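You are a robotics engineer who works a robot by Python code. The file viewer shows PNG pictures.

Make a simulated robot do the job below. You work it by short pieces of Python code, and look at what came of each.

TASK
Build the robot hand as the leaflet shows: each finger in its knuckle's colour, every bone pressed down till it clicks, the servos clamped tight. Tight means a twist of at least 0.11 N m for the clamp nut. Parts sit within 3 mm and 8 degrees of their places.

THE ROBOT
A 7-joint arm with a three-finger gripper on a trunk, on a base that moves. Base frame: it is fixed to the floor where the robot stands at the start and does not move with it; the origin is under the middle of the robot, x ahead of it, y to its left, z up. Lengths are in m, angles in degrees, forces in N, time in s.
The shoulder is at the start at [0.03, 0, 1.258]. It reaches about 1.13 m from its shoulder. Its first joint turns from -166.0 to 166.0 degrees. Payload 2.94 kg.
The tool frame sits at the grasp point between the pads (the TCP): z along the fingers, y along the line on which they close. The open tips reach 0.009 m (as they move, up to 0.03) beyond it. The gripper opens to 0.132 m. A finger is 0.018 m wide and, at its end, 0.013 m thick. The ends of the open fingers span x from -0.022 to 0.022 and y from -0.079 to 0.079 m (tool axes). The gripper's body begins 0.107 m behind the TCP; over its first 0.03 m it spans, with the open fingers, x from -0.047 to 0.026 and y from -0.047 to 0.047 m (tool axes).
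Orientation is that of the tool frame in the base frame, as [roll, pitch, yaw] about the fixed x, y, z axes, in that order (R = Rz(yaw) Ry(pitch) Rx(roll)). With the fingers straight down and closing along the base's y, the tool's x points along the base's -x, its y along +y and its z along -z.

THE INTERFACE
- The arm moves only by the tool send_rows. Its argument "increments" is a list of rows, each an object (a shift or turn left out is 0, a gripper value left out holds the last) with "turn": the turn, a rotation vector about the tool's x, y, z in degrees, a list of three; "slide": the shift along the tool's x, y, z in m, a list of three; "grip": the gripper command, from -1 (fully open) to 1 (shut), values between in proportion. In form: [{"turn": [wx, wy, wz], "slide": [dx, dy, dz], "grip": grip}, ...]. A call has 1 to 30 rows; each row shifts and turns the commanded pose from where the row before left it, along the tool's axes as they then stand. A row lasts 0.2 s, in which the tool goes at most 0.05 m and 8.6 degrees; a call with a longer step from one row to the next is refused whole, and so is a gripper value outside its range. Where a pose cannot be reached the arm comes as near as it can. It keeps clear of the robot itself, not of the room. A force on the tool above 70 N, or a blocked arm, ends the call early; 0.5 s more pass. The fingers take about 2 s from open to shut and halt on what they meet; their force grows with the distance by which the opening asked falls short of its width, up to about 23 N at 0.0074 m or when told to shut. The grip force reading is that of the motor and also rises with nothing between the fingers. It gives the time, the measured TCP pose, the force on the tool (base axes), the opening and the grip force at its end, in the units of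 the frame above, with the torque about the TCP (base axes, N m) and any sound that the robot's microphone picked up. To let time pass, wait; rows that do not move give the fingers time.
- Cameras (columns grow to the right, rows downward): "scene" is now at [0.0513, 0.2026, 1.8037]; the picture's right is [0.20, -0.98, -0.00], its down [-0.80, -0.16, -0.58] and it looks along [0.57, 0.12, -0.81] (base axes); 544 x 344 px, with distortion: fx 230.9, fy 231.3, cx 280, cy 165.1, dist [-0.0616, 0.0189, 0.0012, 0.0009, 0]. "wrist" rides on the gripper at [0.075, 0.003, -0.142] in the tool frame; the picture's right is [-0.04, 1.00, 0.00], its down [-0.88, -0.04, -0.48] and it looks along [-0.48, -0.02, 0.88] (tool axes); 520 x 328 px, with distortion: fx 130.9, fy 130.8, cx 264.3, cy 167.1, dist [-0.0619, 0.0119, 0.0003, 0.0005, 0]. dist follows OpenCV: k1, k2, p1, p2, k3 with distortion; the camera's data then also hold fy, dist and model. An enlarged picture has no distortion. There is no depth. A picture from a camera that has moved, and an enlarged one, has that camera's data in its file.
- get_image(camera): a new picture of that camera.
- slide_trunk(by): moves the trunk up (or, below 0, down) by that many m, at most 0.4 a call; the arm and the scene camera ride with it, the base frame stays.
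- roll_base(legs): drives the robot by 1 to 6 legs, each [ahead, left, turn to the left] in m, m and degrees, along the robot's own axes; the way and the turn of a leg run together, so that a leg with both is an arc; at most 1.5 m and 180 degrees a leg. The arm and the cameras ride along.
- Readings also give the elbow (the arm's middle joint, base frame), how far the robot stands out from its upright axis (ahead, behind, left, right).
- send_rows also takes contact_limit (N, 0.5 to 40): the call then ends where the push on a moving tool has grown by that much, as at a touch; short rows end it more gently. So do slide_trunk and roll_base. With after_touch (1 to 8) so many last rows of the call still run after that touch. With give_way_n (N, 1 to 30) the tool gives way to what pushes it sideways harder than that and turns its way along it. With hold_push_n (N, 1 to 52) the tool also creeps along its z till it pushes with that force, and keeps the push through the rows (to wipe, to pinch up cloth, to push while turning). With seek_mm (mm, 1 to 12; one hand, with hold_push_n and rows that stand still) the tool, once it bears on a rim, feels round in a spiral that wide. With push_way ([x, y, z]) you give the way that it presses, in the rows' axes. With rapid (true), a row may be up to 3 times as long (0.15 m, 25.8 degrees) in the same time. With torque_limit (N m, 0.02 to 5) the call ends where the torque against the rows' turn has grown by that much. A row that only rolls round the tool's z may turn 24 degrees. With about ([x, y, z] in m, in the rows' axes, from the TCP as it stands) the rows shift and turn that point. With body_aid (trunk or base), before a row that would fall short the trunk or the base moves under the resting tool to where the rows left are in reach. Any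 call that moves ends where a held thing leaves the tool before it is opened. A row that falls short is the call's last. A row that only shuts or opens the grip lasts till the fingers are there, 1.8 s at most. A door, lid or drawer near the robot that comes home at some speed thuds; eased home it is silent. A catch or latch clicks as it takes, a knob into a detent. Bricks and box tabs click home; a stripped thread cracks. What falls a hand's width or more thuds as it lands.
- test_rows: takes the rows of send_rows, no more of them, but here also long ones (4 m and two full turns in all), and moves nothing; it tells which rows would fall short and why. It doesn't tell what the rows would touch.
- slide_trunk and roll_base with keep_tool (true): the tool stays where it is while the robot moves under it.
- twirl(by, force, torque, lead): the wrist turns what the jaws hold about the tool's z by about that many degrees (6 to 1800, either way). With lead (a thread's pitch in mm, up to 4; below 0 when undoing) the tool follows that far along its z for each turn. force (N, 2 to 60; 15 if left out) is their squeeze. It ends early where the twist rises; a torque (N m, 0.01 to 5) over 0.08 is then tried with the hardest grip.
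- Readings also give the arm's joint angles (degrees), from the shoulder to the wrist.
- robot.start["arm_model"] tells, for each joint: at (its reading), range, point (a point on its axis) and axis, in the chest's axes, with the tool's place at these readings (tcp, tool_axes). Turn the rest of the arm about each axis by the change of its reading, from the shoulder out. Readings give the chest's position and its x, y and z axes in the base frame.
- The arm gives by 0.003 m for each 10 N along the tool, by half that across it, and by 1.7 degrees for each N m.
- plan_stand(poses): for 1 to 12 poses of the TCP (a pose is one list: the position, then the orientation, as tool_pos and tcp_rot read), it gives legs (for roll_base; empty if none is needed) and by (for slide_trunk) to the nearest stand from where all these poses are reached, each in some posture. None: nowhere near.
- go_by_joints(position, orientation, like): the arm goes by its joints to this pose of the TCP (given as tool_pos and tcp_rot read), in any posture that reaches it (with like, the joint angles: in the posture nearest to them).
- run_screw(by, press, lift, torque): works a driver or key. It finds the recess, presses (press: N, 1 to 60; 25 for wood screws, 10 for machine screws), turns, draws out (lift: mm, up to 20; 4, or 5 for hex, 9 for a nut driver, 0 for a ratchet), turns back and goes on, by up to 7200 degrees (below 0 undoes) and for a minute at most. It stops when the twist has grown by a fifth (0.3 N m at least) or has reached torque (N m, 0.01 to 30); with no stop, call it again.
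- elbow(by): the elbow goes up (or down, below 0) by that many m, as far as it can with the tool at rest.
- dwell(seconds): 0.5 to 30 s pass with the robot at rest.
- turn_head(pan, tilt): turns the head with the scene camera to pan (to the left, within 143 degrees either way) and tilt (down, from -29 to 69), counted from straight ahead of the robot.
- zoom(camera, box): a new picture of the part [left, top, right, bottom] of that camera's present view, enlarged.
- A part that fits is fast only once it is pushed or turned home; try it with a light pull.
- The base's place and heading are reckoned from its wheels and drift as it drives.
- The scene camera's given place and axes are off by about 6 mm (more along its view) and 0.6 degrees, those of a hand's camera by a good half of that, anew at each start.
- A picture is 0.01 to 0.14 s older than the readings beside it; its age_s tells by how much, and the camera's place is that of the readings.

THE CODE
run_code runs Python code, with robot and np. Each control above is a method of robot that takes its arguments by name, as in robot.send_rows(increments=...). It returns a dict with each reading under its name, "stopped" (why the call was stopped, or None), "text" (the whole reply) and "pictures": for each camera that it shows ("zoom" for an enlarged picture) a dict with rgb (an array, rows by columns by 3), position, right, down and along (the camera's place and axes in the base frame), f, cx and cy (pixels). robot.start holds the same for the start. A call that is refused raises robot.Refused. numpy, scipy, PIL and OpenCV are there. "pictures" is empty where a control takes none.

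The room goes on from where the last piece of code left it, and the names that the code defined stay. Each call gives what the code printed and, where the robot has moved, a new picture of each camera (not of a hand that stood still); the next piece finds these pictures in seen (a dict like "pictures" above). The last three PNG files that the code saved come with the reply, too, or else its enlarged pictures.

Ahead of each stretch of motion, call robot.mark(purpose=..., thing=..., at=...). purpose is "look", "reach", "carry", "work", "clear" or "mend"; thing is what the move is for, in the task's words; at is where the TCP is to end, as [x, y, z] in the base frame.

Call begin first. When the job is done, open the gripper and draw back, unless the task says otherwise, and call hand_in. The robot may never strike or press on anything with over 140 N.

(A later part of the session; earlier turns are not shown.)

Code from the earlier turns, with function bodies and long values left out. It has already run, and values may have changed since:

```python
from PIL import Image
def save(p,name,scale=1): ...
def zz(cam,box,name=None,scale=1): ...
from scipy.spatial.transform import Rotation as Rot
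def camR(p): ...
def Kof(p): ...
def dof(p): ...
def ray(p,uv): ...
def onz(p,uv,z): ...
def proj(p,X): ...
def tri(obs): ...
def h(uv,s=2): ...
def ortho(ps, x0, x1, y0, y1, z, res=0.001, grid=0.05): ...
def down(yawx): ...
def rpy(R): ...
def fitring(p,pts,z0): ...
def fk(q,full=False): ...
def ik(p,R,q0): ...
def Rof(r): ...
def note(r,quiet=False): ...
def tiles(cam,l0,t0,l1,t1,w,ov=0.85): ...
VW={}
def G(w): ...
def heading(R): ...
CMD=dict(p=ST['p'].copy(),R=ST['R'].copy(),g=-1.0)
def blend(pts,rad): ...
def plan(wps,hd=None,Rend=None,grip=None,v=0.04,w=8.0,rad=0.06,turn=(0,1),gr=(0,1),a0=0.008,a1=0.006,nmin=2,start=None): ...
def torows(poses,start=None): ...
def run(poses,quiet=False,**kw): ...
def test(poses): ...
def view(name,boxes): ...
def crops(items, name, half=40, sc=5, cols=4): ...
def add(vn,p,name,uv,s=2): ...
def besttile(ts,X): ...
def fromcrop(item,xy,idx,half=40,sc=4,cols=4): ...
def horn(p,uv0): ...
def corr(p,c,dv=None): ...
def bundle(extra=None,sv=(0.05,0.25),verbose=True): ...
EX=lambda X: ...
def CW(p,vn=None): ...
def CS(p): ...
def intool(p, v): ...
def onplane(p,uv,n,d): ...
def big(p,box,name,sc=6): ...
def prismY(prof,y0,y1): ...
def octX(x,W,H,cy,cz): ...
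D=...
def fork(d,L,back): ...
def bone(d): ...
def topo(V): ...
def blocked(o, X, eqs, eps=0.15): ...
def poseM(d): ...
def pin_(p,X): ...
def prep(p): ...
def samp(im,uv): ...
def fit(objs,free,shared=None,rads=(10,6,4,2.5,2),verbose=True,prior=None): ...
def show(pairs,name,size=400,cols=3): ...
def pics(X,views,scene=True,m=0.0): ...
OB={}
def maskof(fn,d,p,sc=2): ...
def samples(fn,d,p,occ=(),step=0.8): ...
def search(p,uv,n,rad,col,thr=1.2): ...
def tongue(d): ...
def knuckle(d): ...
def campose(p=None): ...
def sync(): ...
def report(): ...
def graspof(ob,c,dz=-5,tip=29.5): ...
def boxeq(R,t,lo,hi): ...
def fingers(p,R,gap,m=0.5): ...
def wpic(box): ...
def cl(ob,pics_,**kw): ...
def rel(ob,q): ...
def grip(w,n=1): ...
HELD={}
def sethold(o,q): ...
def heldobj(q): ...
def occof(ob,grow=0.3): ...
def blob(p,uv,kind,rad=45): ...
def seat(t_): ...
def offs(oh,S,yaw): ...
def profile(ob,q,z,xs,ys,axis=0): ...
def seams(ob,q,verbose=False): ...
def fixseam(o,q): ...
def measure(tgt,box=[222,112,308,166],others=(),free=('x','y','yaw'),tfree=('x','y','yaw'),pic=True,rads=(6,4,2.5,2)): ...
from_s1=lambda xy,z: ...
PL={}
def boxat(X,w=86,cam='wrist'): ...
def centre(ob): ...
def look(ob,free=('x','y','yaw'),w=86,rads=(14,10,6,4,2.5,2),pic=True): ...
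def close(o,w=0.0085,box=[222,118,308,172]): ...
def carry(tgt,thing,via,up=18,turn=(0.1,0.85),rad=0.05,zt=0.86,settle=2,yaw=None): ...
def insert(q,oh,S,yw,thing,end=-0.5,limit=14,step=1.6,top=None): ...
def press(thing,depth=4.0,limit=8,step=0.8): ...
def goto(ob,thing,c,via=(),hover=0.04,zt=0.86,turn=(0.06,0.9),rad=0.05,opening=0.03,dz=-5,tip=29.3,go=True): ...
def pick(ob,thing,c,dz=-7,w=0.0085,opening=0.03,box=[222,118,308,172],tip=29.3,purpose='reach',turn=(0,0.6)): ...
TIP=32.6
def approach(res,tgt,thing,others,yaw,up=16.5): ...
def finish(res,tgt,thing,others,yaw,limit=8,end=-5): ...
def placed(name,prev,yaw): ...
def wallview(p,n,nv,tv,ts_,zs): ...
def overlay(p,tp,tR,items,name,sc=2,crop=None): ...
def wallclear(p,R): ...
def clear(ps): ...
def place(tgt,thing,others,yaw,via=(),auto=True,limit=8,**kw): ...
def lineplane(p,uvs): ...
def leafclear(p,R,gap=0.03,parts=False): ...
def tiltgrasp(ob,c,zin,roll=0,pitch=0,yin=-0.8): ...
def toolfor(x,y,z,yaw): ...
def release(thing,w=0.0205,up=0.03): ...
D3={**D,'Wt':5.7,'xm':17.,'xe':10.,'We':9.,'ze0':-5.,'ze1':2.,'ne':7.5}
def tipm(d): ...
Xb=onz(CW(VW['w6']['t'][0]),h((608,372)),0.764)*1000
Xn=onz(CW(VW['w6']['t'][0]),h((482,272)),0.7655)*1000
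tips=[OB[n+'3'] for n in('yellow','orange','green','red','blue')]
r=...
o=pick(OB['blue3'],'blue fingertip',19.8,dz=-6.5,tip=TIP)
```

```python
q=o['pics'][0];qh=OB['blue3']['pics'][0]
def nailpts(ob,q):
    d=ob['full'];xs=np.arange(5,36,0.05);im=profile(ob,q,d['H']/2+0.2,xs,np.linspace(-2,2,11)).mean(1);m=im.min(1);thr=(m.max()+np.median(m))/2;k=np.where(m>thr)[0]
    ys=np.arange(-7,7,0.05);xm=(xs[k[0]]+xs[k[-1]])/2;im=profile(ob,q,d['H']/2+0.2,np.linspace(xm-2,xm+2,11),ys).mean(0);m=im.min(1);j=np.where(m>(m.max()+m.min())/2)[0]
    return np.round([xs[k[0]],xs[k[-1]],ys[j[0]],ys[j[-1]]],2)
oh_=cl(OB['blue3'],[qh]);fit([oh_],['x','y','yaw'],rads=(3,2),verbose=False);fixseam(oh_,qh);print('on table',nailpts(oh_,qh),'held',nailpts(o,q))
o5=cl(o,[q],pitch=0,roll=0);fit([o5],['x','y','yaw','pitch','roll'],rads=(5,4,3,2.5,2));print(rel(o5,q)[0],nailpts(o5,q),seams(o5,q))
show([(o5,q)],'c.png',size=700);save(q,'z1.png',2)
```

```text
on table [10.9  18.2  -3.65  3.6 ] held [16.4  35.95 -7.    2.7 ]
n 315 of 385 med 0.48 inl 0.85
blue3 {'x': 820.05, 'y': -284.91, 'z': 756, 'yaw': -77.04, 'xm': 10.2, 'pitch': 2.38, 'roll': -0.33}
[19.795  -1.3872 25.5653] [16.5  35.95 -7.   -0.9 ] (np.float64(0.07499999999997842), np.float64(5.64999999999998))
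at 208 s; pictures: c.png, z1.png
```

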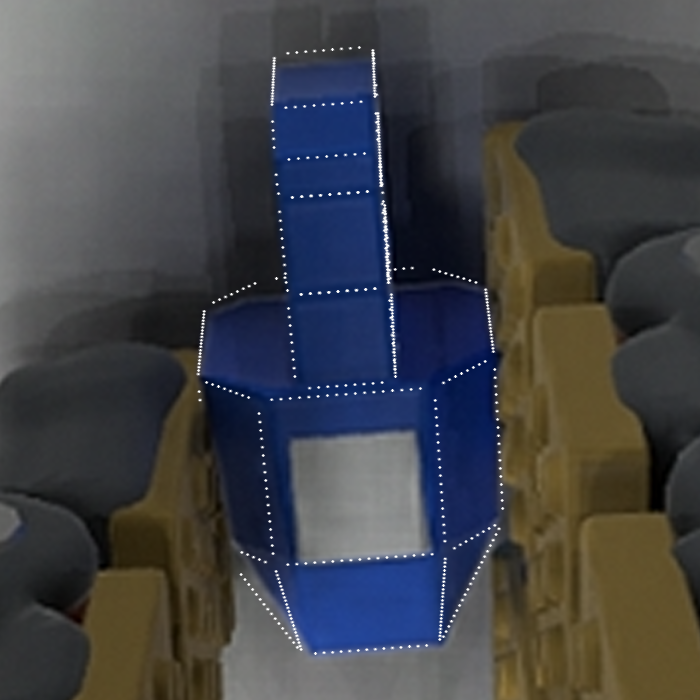

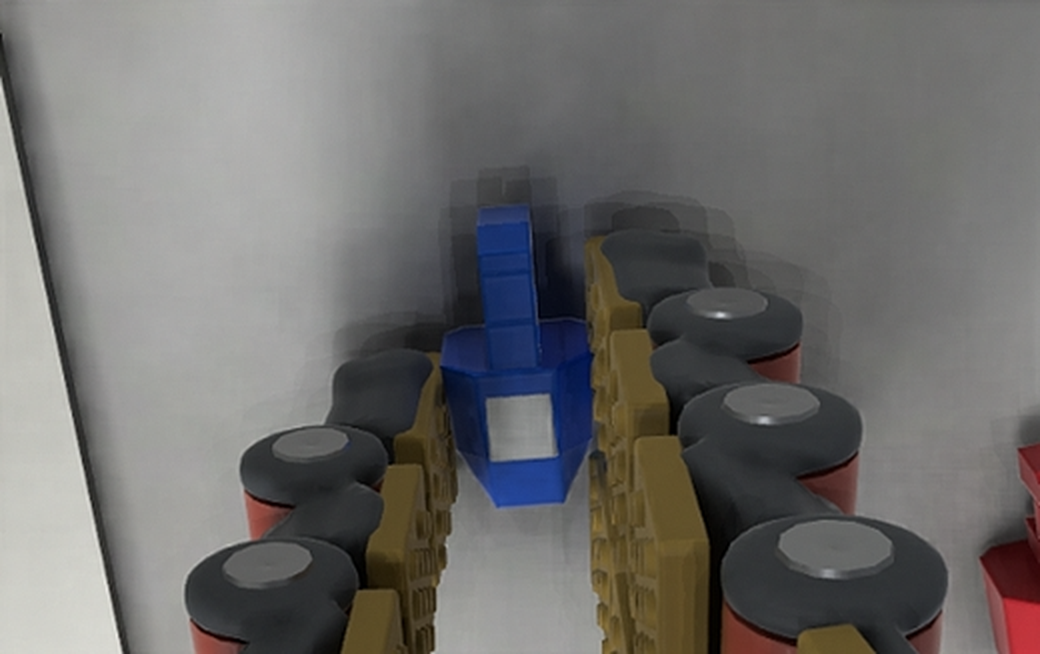

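```python
res=place(PL['blue2'],'blue fingertip',[PL['green2']],-94.3,via=[[0.85,-0.18,0.85],[0.79,0.18,0.85]],zt=0.85,up=21,rad=[0.04,0.12,0.13,0.05],turn=(0.45,0.9),auto=False)
```

```text
30 rows; ['every row is in reach']
clearance: leaflet 0.032 (row 0 of 30), wall 0.137
clock: 215.3 | tool_pos: [0.4734, 0.1457, 0.8118] | tcp_rot: [179.9, 0.0, 84.1] | contact_force: [0.4, -0.3, -0.9] | mean force: [0.0, 0.07, -0.34] | torque: [0.04, -0.04, -0.01] | finger_gap: 0.0167 | grasp_force: 16.0 | joint angles: [-39.5, 17.0, 56.5, 104.7, -1.3, 1.4, 136.6] | joints allow a turn about the tool's z of: [200.0, -360.0] | chest position: [0.1756, -0.0758, 1.2567]
err mm [-2.9 -0.9 -2.7] deg [-0.01 -0.1   0.39]
cam-derived [473.8 143.4 812.1] hd 84.03 tilt [ 0.14 -0.13] | err [-2.56 -3.17 -2.37] [-0.13 -0.14  0.33]
in tool [19.33 -1.38 25.56] ypr [ 1.78 -0.29 -0.15]
  blue2 seen - map [np.float64(-1.02), np.float64(-0.15), 0.0, 0.43]
  green2 seen - map [np.float64(-1.09), np.float64(-0.48), 0.0, -0.34]
held - seat: along 3.21 lateral -1.62 up 18.59 yaw -0.31
holding for a check
at 215 s; pictures: scene, wrist, c.png
```

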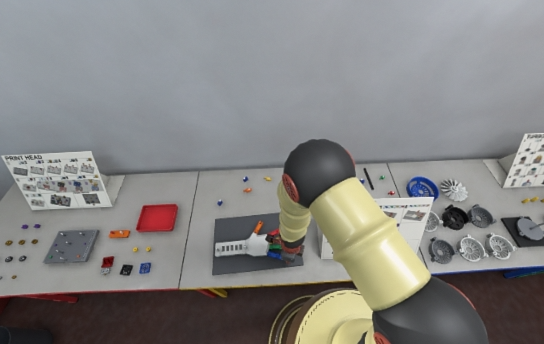

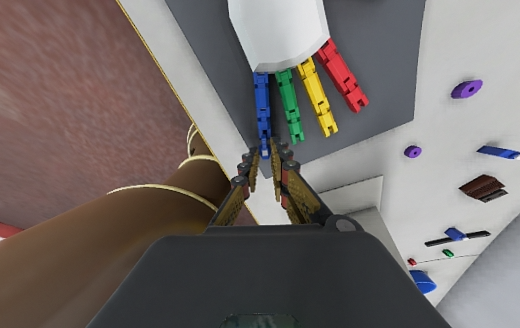

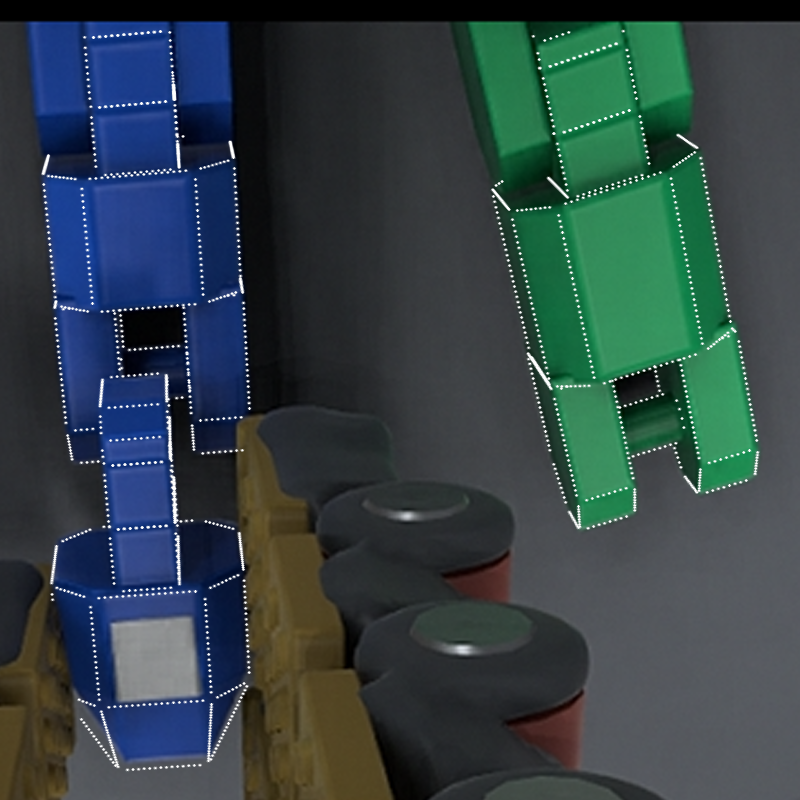

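```python
tgt=PL['blue2']
res,e=approach(res,tgt,'blue fingertip',[PL['green2']],-94.1,up=17)
if np.linalg.norm(e[:2])<1.8:res=finish(res,tgt,'blue fingertip',[PL['green2']],-94.1)
```

```text
err mm [-0.9  1.9  0.6] deg [-0.01 -0.1  -0.02]
in tool [19.33 -1.4  25.56] ypr [ 1.97 -0.29 -0.15]
  blue2 seen - map [np.float64(-0.77), np.float64(0.1), 0.0, 0.72]
  green2 seen - map [np.float64(-0.53), np.float64(-0.25), 0.0, -0.32]
held - seat: along -0.76 lateral 0.41 up 17.36 yaw -0.40
clock: 219.7 | tool_pos: [0.4756, 0.1471, 0.7946] | tcp_rot: [180.0, 0.1, 83.8] | contact_force: [0.2, 2.1, -0.8] | torque: [0.02, 0.03, 0.0] | finger_gap: 0.0167 | grasp_force: 15.7 | joint angles: [-39.6, 19.4, 57.8, 101.9, -1.9, 0.6, 137.8] | joints allow a turn about the tool's z of: [200.0, -360.0] | chest position: [0.1763, -0.0755, 1.2555] | heard: snap | stopped in row 14: the force on the tool changed by as much as was asked; the commanded pose now lies on the row's line, as far along as the tool got
STOPPED stopped in row 14: the force on the tool changed by as much as was asked; the commanded pose now lies on the row's line, as far along as the tool got
cam-derived [475.9 147.2 794.5] hd 83.79 tilt [ 0.05 -0.13] | err [ 0.33  0.07 -0.09] [-0.03 -0.07 -0.01]
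in tool [19.78 -1.59 25.56] ypr [ 2.51  3.63 -0.15]
  blue2 seen - map [np.float64(-0.74), np.float64(0.49), 0.0, 0.56]
  green2 seen - map [np.float64(-0.43), np.float64(0.15), 0.0, -0.26]
held - seat: along -0.47 lateral -0.17 up 1.01 yaw 0.03
at 220 s; pictures: scene, wrist, c.png
```

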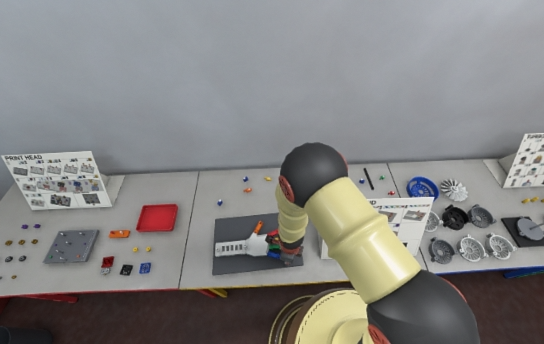

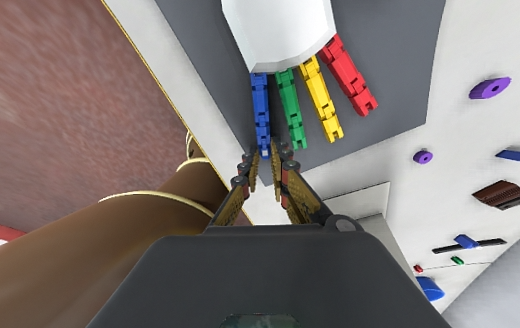

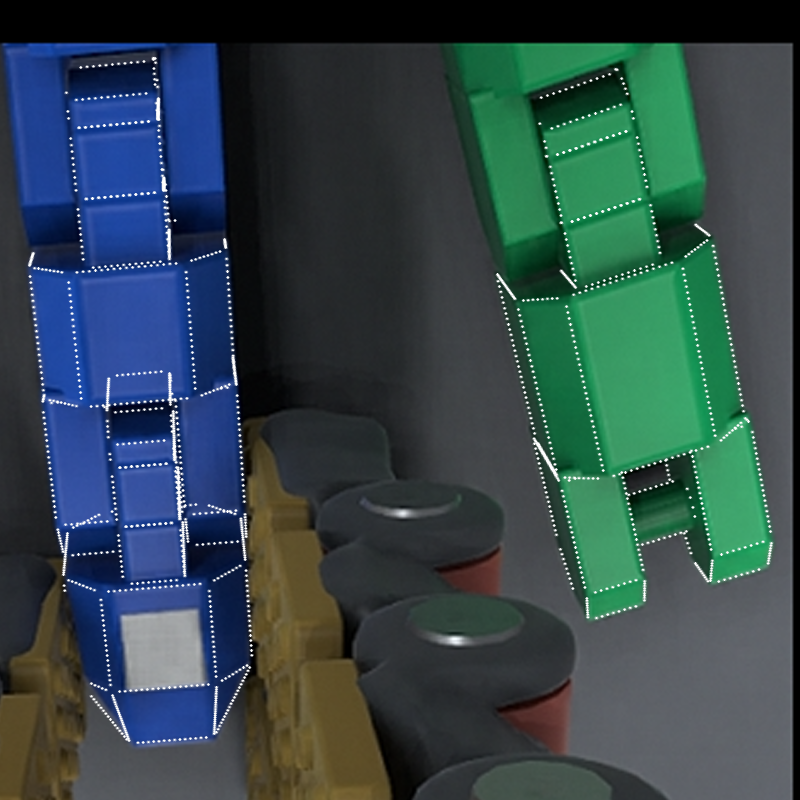

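```python
placed('blue3',PL['blue2'],-94.1)
r=release('blue fingertip',w=0.023)
q=wpic([222,105,308,159]);o_=cl(PL['blue3'],[q],pitch=0);fit([o_],['x','y','yaw','pitch'],rads=(6,4,2.5,2));save(q,'z1.png',2)
r=goto(OB['green3'],'green fingertip',19.8,via=[[0.80,0.19,0.85]],zt=0.85,dz=-6.5,tip=TIP,rad=[0.04,0.15,0.04],turn=(0.05,0.9))
if r and not r['stopped']:
    o,q=look(OB['green3'],('x','y','yaw','xm'),pic=False);OB['green3']=o
    v=view('w16',[boxat((892,-312,756)),boxat((930,-160,760)),boxat((1015,-183,750)),boxat((900,-218,750))])
    o=pick(OB['green3'],'green fingertip',19.8,dz=-6.5,tip=TIP)
```

```text
err mm [-1.9 -0.4  0.3] deg [0.03 0.07 0.01]
released; force [-1.0, 0.1, -0.4] gap 0.0225 []
n 235 of 276 med 0.46 inl 0.76
blue3 {'x': 477.56, 'y': 166.18, 'z': 767.9, 'yaw': -93.51, 'xm': 10.2, 'pitch': 1.35}
27 rows; ['every row is in reach']
clearance: leaflet 0.075 (row 5 of 27), wall 0.046
err mm [ 0.1  1.9 -2.8] deg [0.22 0.21 0.05]
cam-derived [ 986.1 -277.5  818.5] hd 133.53 tilt [-0.26  0.3 ] | err [-0.38  1.77 -3.56] [0.3  0.26 0.08]
n 293 of 417 med 0.2 inl 0.84
green3 {'x': 970.9, 'y': -265.11, 'z': 756, 'yaw': -47.79, 'xm': 12.79}
cam in tool [ 0.0742  0.0023 -0.1406] [0.1431 0.0852 0.017 ]
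clearance: leaflet 0.177 (row 0 of 6), wall 0.047
err mm [-1.   1.  -0.5] deg [ 0.01  0.14 -0.01]
n 220 of 340 med 0.4 inl 0.83
green3 {'x': 971.63, 'y': -264.58, 'z': 756, 'yaw': -47.67, 'xm': 12.79}
before closing [18.12  1.41 26.76] force [0.3, 0.0, -0.2]
clock: 230.4 | tool_pos: [0.9826, -0.2794, 0.7826] | tcp_rot: [-179.9, -0.1, 132.2] | contact_force: [-0.1, 0.6, -0.7] | mean force: [0.03, -0.07, 0.07] | torque: [0.05, -0.02, 0.0] | finger_gap: 0.0168 | grasp_force: 18.4 | joint angles: [14.5, 75.6, 15.7, 34.1, 0.1, 54.3, 33.3] | joints allow a turn about the tool's z of: [130.0, -200.0] | chest position: [0.182, -0.0791, 1.2534]
n 261 of 393 med 0.23 inl 0.91
green3 {'x': 971.16, 'y': -265.99, 'z': 756, 'yaw': -46.42, 'xm': 12.79}
in tool [18.33 -1.23 26.74] ypr [ 1.49 -0.12 -0.01]
at 230 s; pictures: scene, wrist, z1.png, c.png
```

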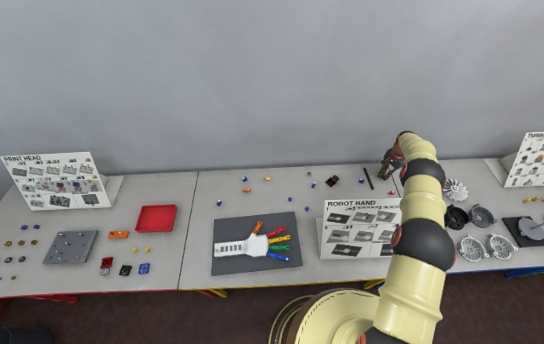

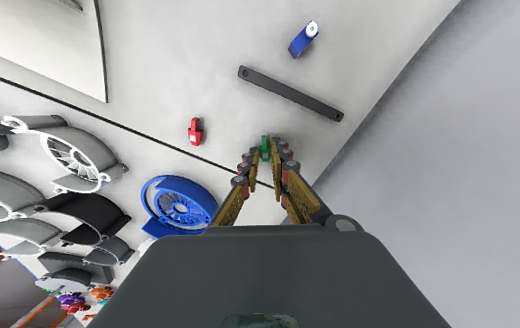

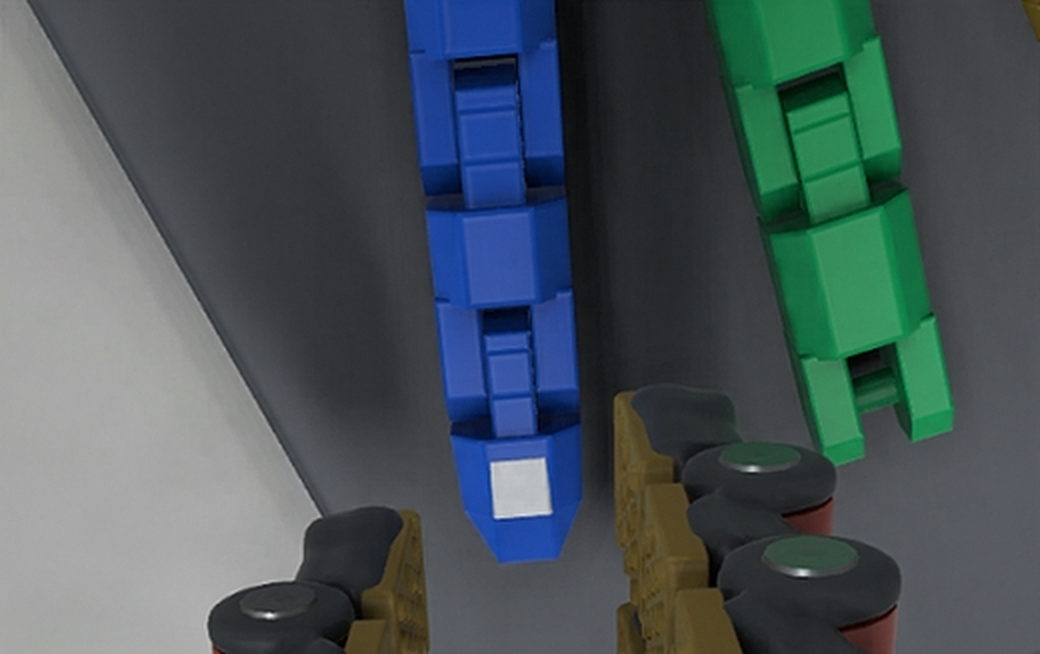

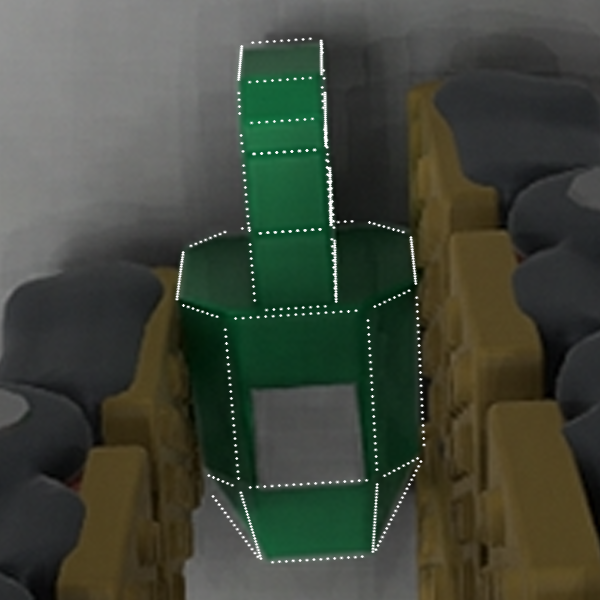

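```python
res=place(PL['green2'],'green fingertip',[PL['yellow2']],-80.3,via=[[0.79,0.19,0.85]],zt=0.85,up=22,rad=[0.04,0.15,0.05],turn=(0.3,0.9))
```

```text
30 rows; ['every row is in reach']
clearance: leaflet 0.067 (row 21 of 30), wall 0.048
clock: 237.2 | tool_pos: [0.5256, 0.1366, 0.813] | tcp_rot: [180.0, 0.2, 98.3] | contact_force: [-0.1, -0.1, 0.1] | mean force: [-0.15, -0.27, 0.08] | torque: [-0.01, 0.04, 0.0] | finger_gap: 0.0168 | grasp_force: 18.0 | joint angles: [-33.6, 18.9, 54.5, 100.5, -1.5, 5.9, 116.8] | joints allow a turn about the tool's z of: [50.0, -360.0] | chest position: [0.1754, -0.0753, 1.2544]
err mm [-1.7  0.2 -3.6] deg [-0.2  -0.03  0.09]
cam-derived [526.1 135.5 812.2] hd 98.26 tilt [ 0.09 -0.34] | err [-1.18 -0.95 -4.43] [-0.34 -0.09  0.05]
in tool [18.72 -1.1  26.74] ypr [ 0.62 -0.12 -0.01]
  green2 seen - map [np.float64(-1.01), np.float64(-0.03), 0.0, -0.21]
  yellow2 seen - map [np.float64(-0.97), np.float64(0.24), 0.0, 0.22]
held - seat: along 0.66 lateral -0.07 up 17.46 yaw -0.82
clock: 239.3 | tool_pos: [0.5239, 0.1366, 0.8073] | tcp_rot: [179.9, 0.1, 99.1] | contact_force: [0.3, -2.0, 0.5] | torque: [-0.07, 0.02, 0.02] | finger_gap: 0.0168 | grasp_force: 17.5 | joint angles: [-33.7, 19.9, 54.7, 100.0, -1.6, 5.2, 116.2] | joints allow a turn about the tool's z of: [220.0, -360.0] | chest position: [0.1754, -0.0757, 1.2544] | stopped in row 8: the force on the tool changed by as much as was asked; the commanded pose now lies on the row's line, as far along as the tool got
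STOPPED stopped in row 8: the force on the tool changed by as much as was asked; the commanded pose now lies on the row's line, as far along as the tool got
cam-derived [525.9 135.5 806.7] hd 98.96 tilt [ 0.15 -0.16] | err [ 1.98 -1.07 -0.61] [-0.08 -0.04 -0.14]
seams unclear 0.6499999999999768 6.399999999999978
in tool [19.73 -1.12 26.74] ypr [ 0.63  6.22 -0.01]
  green2 seen - map [np.float64(-1.16), np.float64(-0.02), 0.0, -0.26]
  yellow2 seen - map [np.float64(-0.9), np.float64(0.27), 0.0, 0.24]
held - seat: along -0.47 lateral -0.31 up 11.98 yaw -0.04
at 239 s; pictures: scene, wrist, c.png
```

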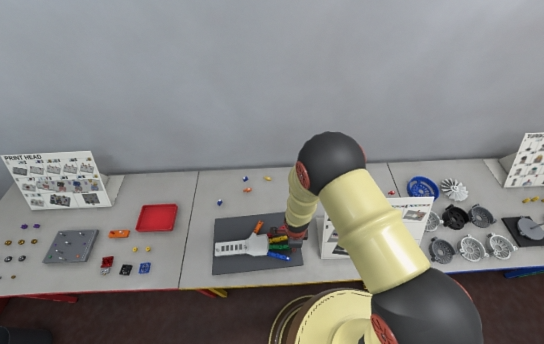

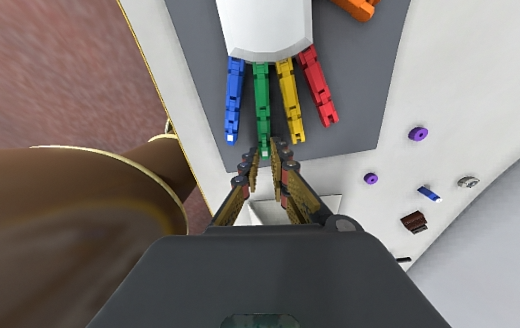

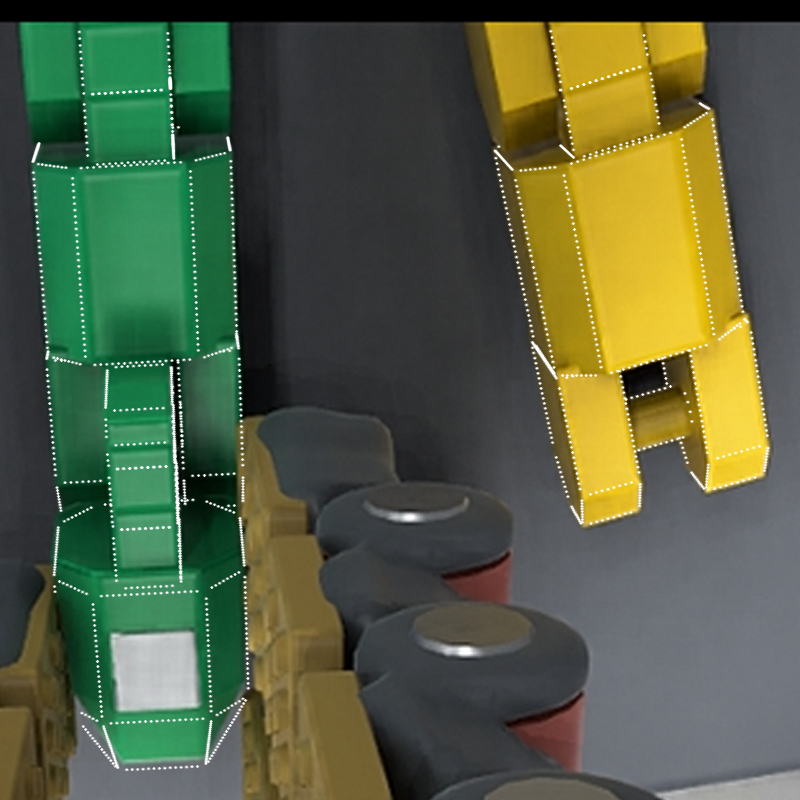

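```python
q=wpic([240,122,292,166]);save(q,'z1.png',2)
q=wpic([222,112,308,166])
best=[]
for dx in(18.5,20,21):
  for pit in(-12,-6,0,6,12):
    HELD.update(tl=np.array([dx,-1.15,26.74-np.sin(np.radians(pit))*13]),Rl=down(180)@Rot.from_euler('ZY',[1,pit],degrees=True).as_matrix())
    o_=heldobj(q);o_['occ']=occof(res[2][0],0)
    fit([o_],['x','y','yaw','pitch','z'],rads=(4,3,2),verbose=False,prior=dict(z=1.0))
    I,J,Tt,uv,n=samples(o_['fn'],o_['full'],q,q['occ']+o_['occ']);qq_,ok,wt=search(q,uv,n,2,'green');sc=(np.exp(-0.5*(np.linalg.norm(qq_-uv,axis=1)/0.6)**2)*ok*wt).sum()/len(uv)
    best.append((sc,o_));
best.sort(key=lambda t:-t[0])
for sc,o_ in best[:6]:print(round(sc,3),rel(o_,q)[0],o_['d']['pitch'],o_['d']['yaw'],seams(o_,q))
show([(best[0][1],q)],'c.png',size=700)
```

```text
0.544 [21.5257 -1.1532 26.3742] 3.3626803049241905 -80.47142362305881 (np.float64(0.44999999999997753), np.float64(5.599999999999981))
0.543 [21.4751 -1.1514 26.5445] 3.1977585217273305 -80.54776606215627 (np.float64(0.47499999999997744), np.float64(5.549999999999981))
0.526 [21.2043 -1.1458 26.0168] 5.20940178522876 -80.54734290919855 (np.float64(-0.2750000000000208), np.float64(5.649999999999979))
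0.52 [21.2964 -1.1432 25.7928] 5.279177745266272 -80.52572572040663 (np.float64(-0.25000000000002087), np.float64(5.599999999999979))
0.487 [21.5549 -1.1323 25.555 ] 1.5383221935831044 -80.49762604860166 (np.float64(0.4499999999999771), np.float64(5.4999999999999805))
0.471 [21.7651 -1.185  29.3322] -3.749025550032437 -80.2059154583537 (np.float64(-0.27500000000002034), np.float64(4.049999999999986))
at 239 s; pictures: z1.png, c.png
```

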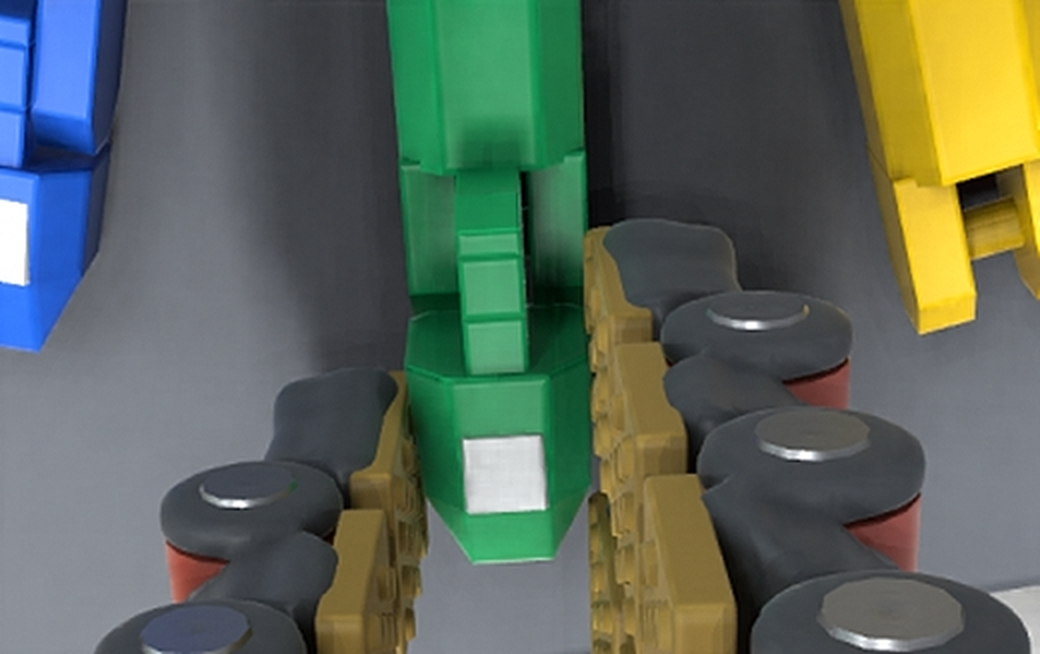

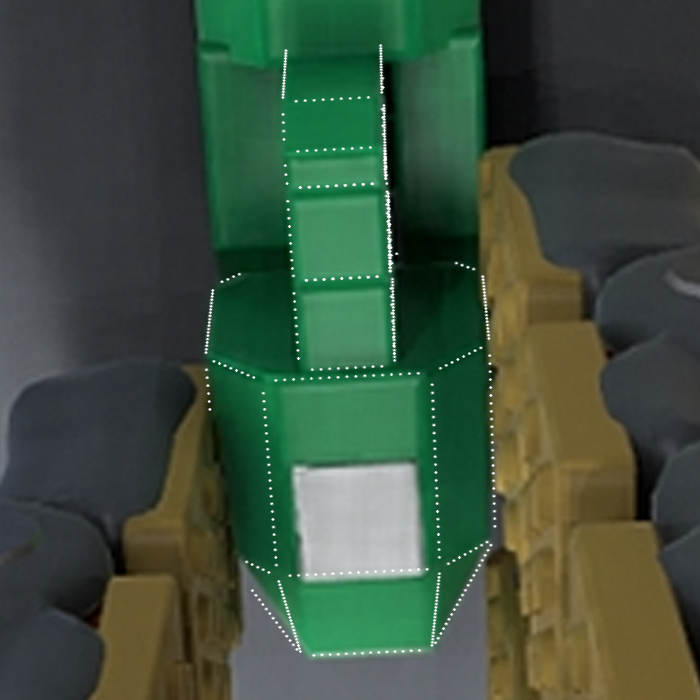

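```python
qa=o['pics'][0];qb=wpic([222,118,308,172])
im=np.hstack([np.clip(qa['rgb'][80:290,190:330]*1.4,0,255),qb['rgb'][80:290,190:330]]).astype(np.uint8)
Image.fromarray(im).resize((1120,840),Image.BICUBIC).save('c.png')
```

```text
at 239 s; pictures: c.png
```

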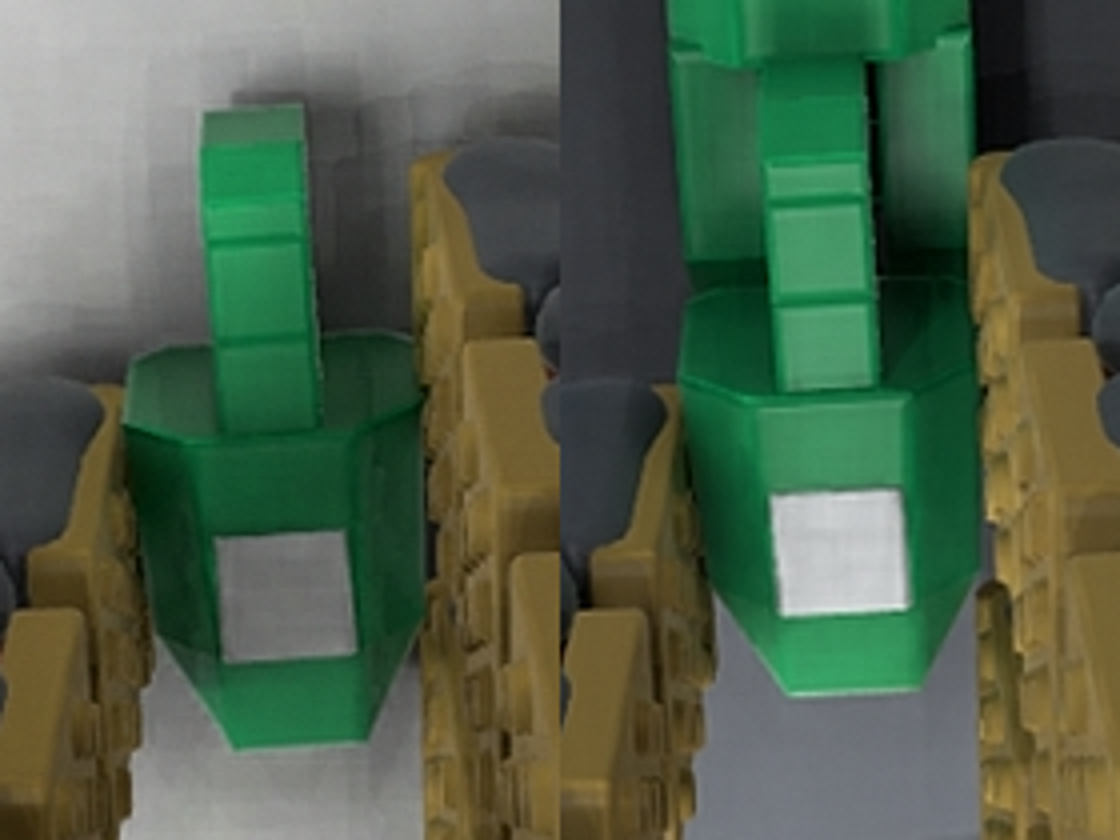

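```python
o_=best[0][1];o_['d']['pitch']=o_['full']['pitch']=3.0;fixseam(o_,q);sethold(o_,q);HELD['ob']=cl(o_,[]);HELD['ob'].pop('occ',None);HELD['level']=True
def heldscore(o_,q):
    I,J,Tt,uv,n=samples(o_['fn'],o_['full'],q,q['occ']+o_.get('occ',[]));qq_,ok,wt=search(q,uv,n,2,o_['col']);return (np.exp(-0.5*(np.linalg.norm(qq_-uv,axis=1)/0.6)**2)*ok*wt).sum()/len(uv)
def fitheld(q,free=('x','y','yaw'),starts=(0,-2.4,-1.2,1.2,2.4)):
    out=[];tl=HELD['tl'].copy()
    for dx in starts:
        HELD['tl']=tl+[dx,0,0];o_=heldobj(q);fit([o_],list(free),rads=(4,2.5,2),verbose=False);out.append((heldscore(o_,q),dx,o_))
    HELD['tl']=tl;out.sort(key=lambda t:-t[0]);s0=[t for t in out if t[1]==0][0]
    b=out[0] if out[0][0]>s0[0]*1.08 else s0
    print('held scores',[(t[1],round(t[0],2),round(rel(t[2],q)[0][0],1)) for t in out]);return b[2]
def measure(tgt,box=[222,112,308,166],others=(),free=('x','y','yaw'),tfree=('x','y','yaw'),pic=True,rads=(6,4,2.5,2)):
    q=wpic(box);oh=fitheld(q,free,(0,-2.4,-1.2,1.2,2.4) if 'pitch' not in free else (0,))
    if 'Wt' in oh['full'] and oh.get('seam',True):fixseam(oh,q)
    sethold(oh,q)
    ts=[cl(t_,[q]) for t_ in [tgt]+list(others)]
    for t_ in ts:t_['occ']=occof(oh)+t_.get('occ',[])
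    fit(ts,list(tfree),rads=rads,verbose=False)
    for a_,b_ in zip(ts,[tgt]+list(others)):print(' ',a_['name'],'seen - map',[round(float(a_['d'][n]-b_['d'][n]),2) for n in('x','y','z','yaw')])
    if pic:show([([oh]+ts,q)],'c.png',size=800)
    return q,oh,ts
tgt=PL['green2'];res=measure(tgt,others=[PL['yellow2']],pic=False);q,oh,ts=res;S,yw=seat(ts[0]);offs(oh,S,yw)
pt,Rt=toolfor(S[0],S[1],S[2]+15,-80.3);CMD.update(p=q['tp'].copy(),R=q['tR'].copy())
ps=plan([pt],Rend=Rt,a0=0.002,a1=0.001,w=1.2,nmin=4);ps+=[ps[-1]]*2
robot.mark(purpose='mend',thing='green fingertip',at=[float(x) for x in pt])
r=run(ps)
res=measure(tgt,others=[PL['yellow2']]);q,oh,ts=res;S,yw=seat(ts[0]);e=offs(oh,S,yw)
```

```text
in tool [21.03 -1.15 26.38] ypr [ 0.57  3.18 -0.  ]
held scores [(1.2, np.float64(0.51), np.float64(21.5)), (0, np.float64(0.49), np.float64(21.4)), (-1.2, np.float64(0.43), np.float64(20.9)), (2.4, np.float64(0.38), np.float64(22.9)), (-2.4, np.float64(0.36), np.float64(18.7))]
in tool [21.03 -1.14 26.38] ypr [ 0.43  3.18 -0.  ]
  green2 seen - map [-1.16, -0.01, 0.0, -0.27]
  yellow2 seen - map [-0.89, 0.27, 0.0, 0.24]
held - seat: along -1.77 lateral -0.31 up 12.34 yaw -0.24
clock: 240.6 | tool_pos: [0.5265, 0.136, 0.8091] | tcp_rot: [-179.8, 2.9, 99.6] | contact_force: [0.3, -0.5, 0.2] | mean force: [0.11, -0.05, -0.1] | torque: [-0.02, 0.02, 0.01] | finger_gap: 0.0168 | grasp_force: 17.4 | joint angles: [-35.3, 17.2, 58.5, 96.4, -15.8, 9.4, 131.4] | joints allow a turn about the tool's z of: [40.0, -360.0] | chest position: [0.1752, -0.0751, 1.2544]
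err mm [ 0.1  0.7 -1.3] deg [0.24 0.27 0.32]
held scores [(1.2, np.float64(0.53), np.float64(21.5)), (0, np.float64(0.49), np.float64(21.3)), (-1.2, np.float64(0.46), np.float64(20.9)), (2.4, np.float64(0.42), np.float64(22.3)), (-2.4, np.float64(0.35), np.float64(18.7))]
in tool [21.04 -1.18 26.38] ypr [0.55 3.18 0.  ]
  green2 seen - map [-0.52, 0.78, 0.0, -0.19]
  yellow2 seen - map [-0.19, 1.15, 0.0, 0.23]
held - seat: along -1.43 lateral 0.25 up 14.47 yaw 0.35
at 241 s; pictures: scene, wrist, c.png
```

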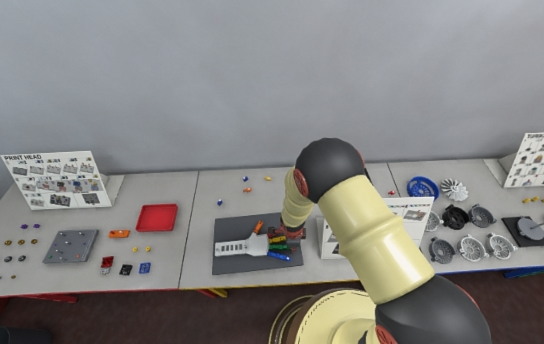

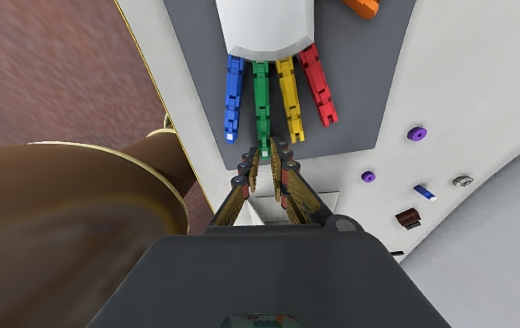

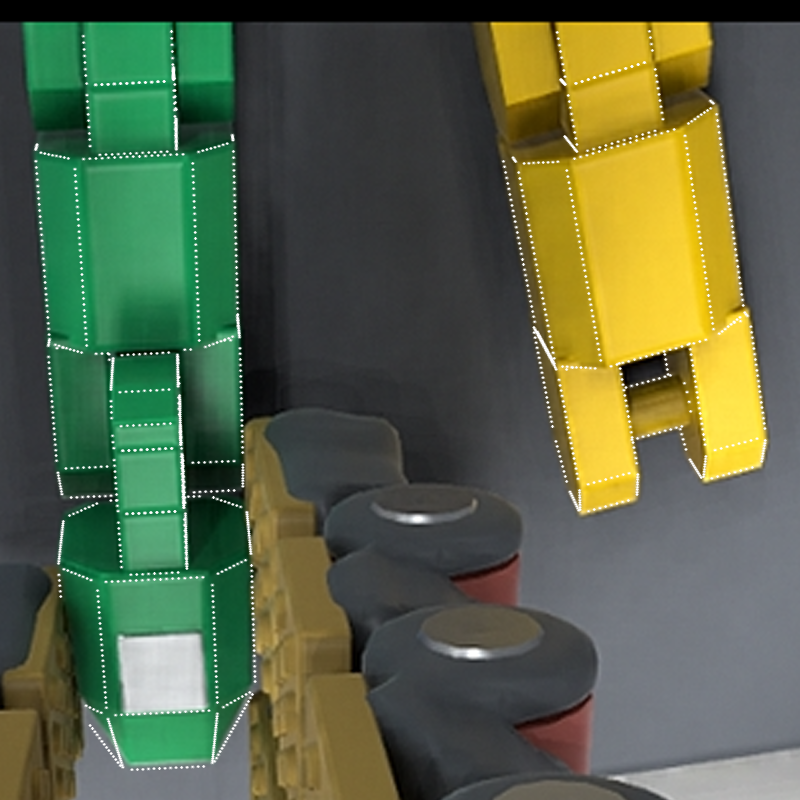

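```python
def insert(q,oh,S,yw,thing,end=-0.5,limit=14,step=1.6,top=None):
    up=oh['d']['z']-S[2];top=max(14.5,up-1.5) if top is None else top
    p1,Rt=toolfor(S[0],S[1],S[2]+min(top,up),yw);p2,_=toolfor(S[0],S[1],S[2]+end,yw);CMD.update(p=q['tp'].copy(),R=q['tR'].copy())
    n=int(np.ceil((p1[2]-p2[2])*1000/step))
    ps=[(p1,Rt,CMD['g'])]+([(p1-[0,0,0.0004],Rt,CMD['g'])] if up<17 else [])+[(p1+(p2-p1)*k/n,Rt,CMD['g']) for k in range(1,n+1)]
    robot.mark(purpose='work',thing=thing,at=[float(x) for x in p2])
    r=run(ps,contact_limit=limit);report();return r
res=finish(res,tgt,'green fingertip',[PL['yellow2']],-80.3)
```

```text
clock: 242.9 | tool_pos: [0.525, 0.1357, 0.8057] | tcp_rot: [179.8, 2.9, 99.1] | contact_force: [0.7, 0.2, 0.8] | torque: [0.02, -0.02, 0.02] | finger_gap: 0.0168 | grasp_force: 17.2 | joint angles: [-35.3, 16.6, 60.4, 95.3, -17.8, 8.9, 133.9] | joints allow a turn about the tool's z of: [40.0, -360.0] | chest position: [0.1753, -0.0752, 1.2544] | stopped in row 9: the force on the tool changed by as much as was asked; the commanded pose now lies on the row's line, as far along as the tool got
STOPPED stopped in row 9: the force on the tool changed by as much as was asked; the commanded pose now lies on the row's line, as far along as the tool got
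cam-derived [525.3 135.5 804.2] hd 98.92 tilt [ 0.79 -2.88] | err [ 0.29 -0.18 -1.52] [-0.05 -0.14 -0.18]
held scores [(0, np.float64(0.48), np.float64(21.1))]
in tool [21.34 -1.2  26.36] ypr [0.76 5.23 0.01]
  green2 seen - map [-1.66, 0.6, 0.0, 2.26]
  yellow2 seen - map [-1.9, 0.86, 0.0, 0.16]
held - seat: along -0.22 lateral -1.91 up 8.84 yaw -2.45
at 243 s; pictures: scene, wrist, c.png
```

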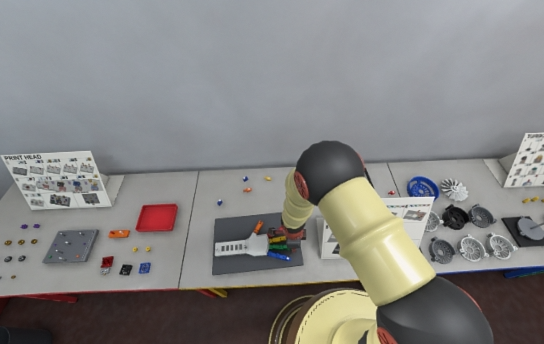

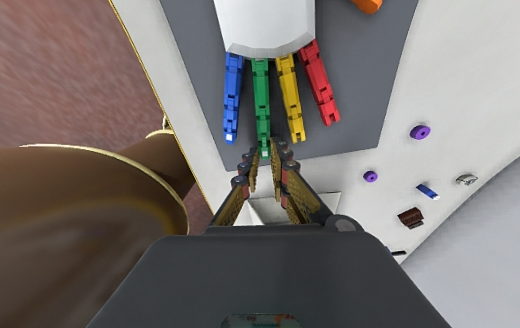

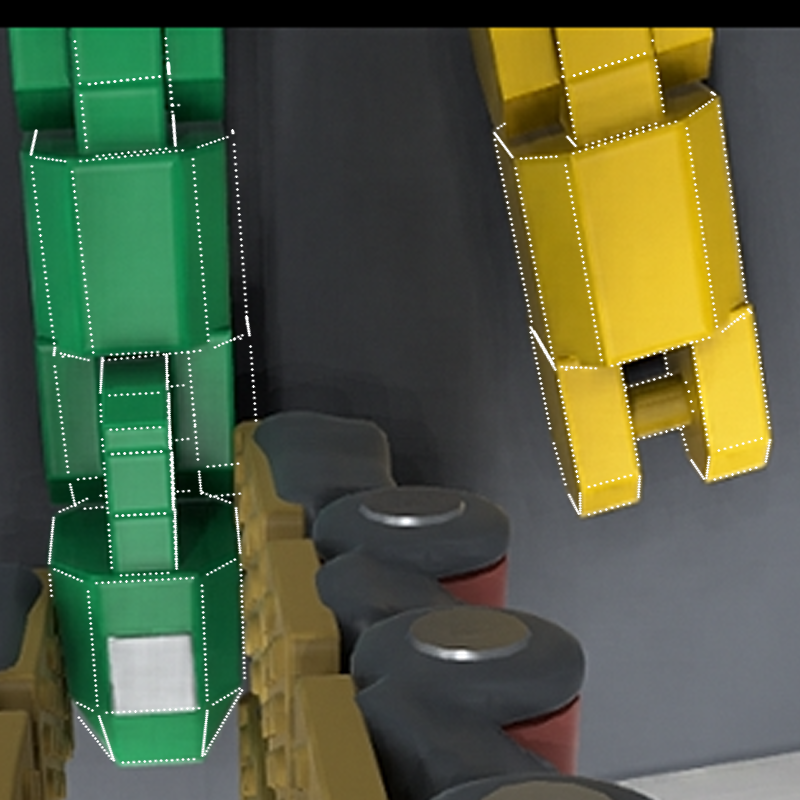

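```python
q=wpic([222,112,308,166])
qz=wpic([247,128,281,152]);im=np.clip((qz['rgb']/255.)**0.6*255,0,255).astype(np.uint8);Image.fromarray(im).resize((1300,818),Image.BICUBIC).save('z1.png')
t_=cl(tgt,[q]);t_['d']['x']-=1.8;t_['d']['y']+=0.5;t_['occ']=occof(res[1])+tgt['occ'];fit([t_],['x','y','yaw'],rads=(3,2.5,2))
S,yw=seat(t_)
for z0 in(-3,-1.5,0,1.5):
    o_=cl(res[1],[q]);o_['d']['z']+=z0;o_['occ']=occof(t_,0);a=np.radians(yw);o_['d']['x']-=z0*0.33*np.cos(a);o_['d']['y']-=z0*0.33*np.sin(a)
    fit([o_],['x','y','yaw','pitch'],rads=(3,2.5,2,1.5),verbose=False);print(z0,round(heldscore(o_,q),3),rel(o_,q)[0],round(o_['d']['pitch'],2),seams(o_,q));offs(o_,S,yw)
show([([t_,res[1]],q)],'c.png',size=800)
```

```text
n 255 of 283 med 0.32 inl 0.95
green2 {'x': 515.7, 'y': 187.64, 'z': 767.9, 'yaw': -80.52, 'L': 33.16}
-3 0.433 [20.1855 -1.219  29.4235] 2.3 (np.float64(-0.1750000000000207), np.float64(5.74999999999998))
held - seat: along 1.18 lateral 0.01 up 5.84 yaw 0.40
-1.5 0.463 [20.5359 -1.2102 27.9033] 1.67 (np.float64(-0.22500000000002052), np.float64(5.64999999999998))
held - seat: along 0.75 lateral 0.01 up 7.34 yaw 0.23
0 0.484 [21.1072 -1.1972 26.3717] 2.3 (np.float64(-0.22500000000002052), np.float64(5.64999999999998))
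held - seat: along 0.10 lateral 0.02 up 8.84 yaw 0.18
1.5 0.487 [21.6568 -1.1736 24.8413] 2.92 (np.float64(-0.22500000000002052), np.float64(5.64999999999998))
held - seat: along -0.52 lateral 0.04 up 10.34 yaw 0.29
at 243 s; pictures: z1.png, c.png
```

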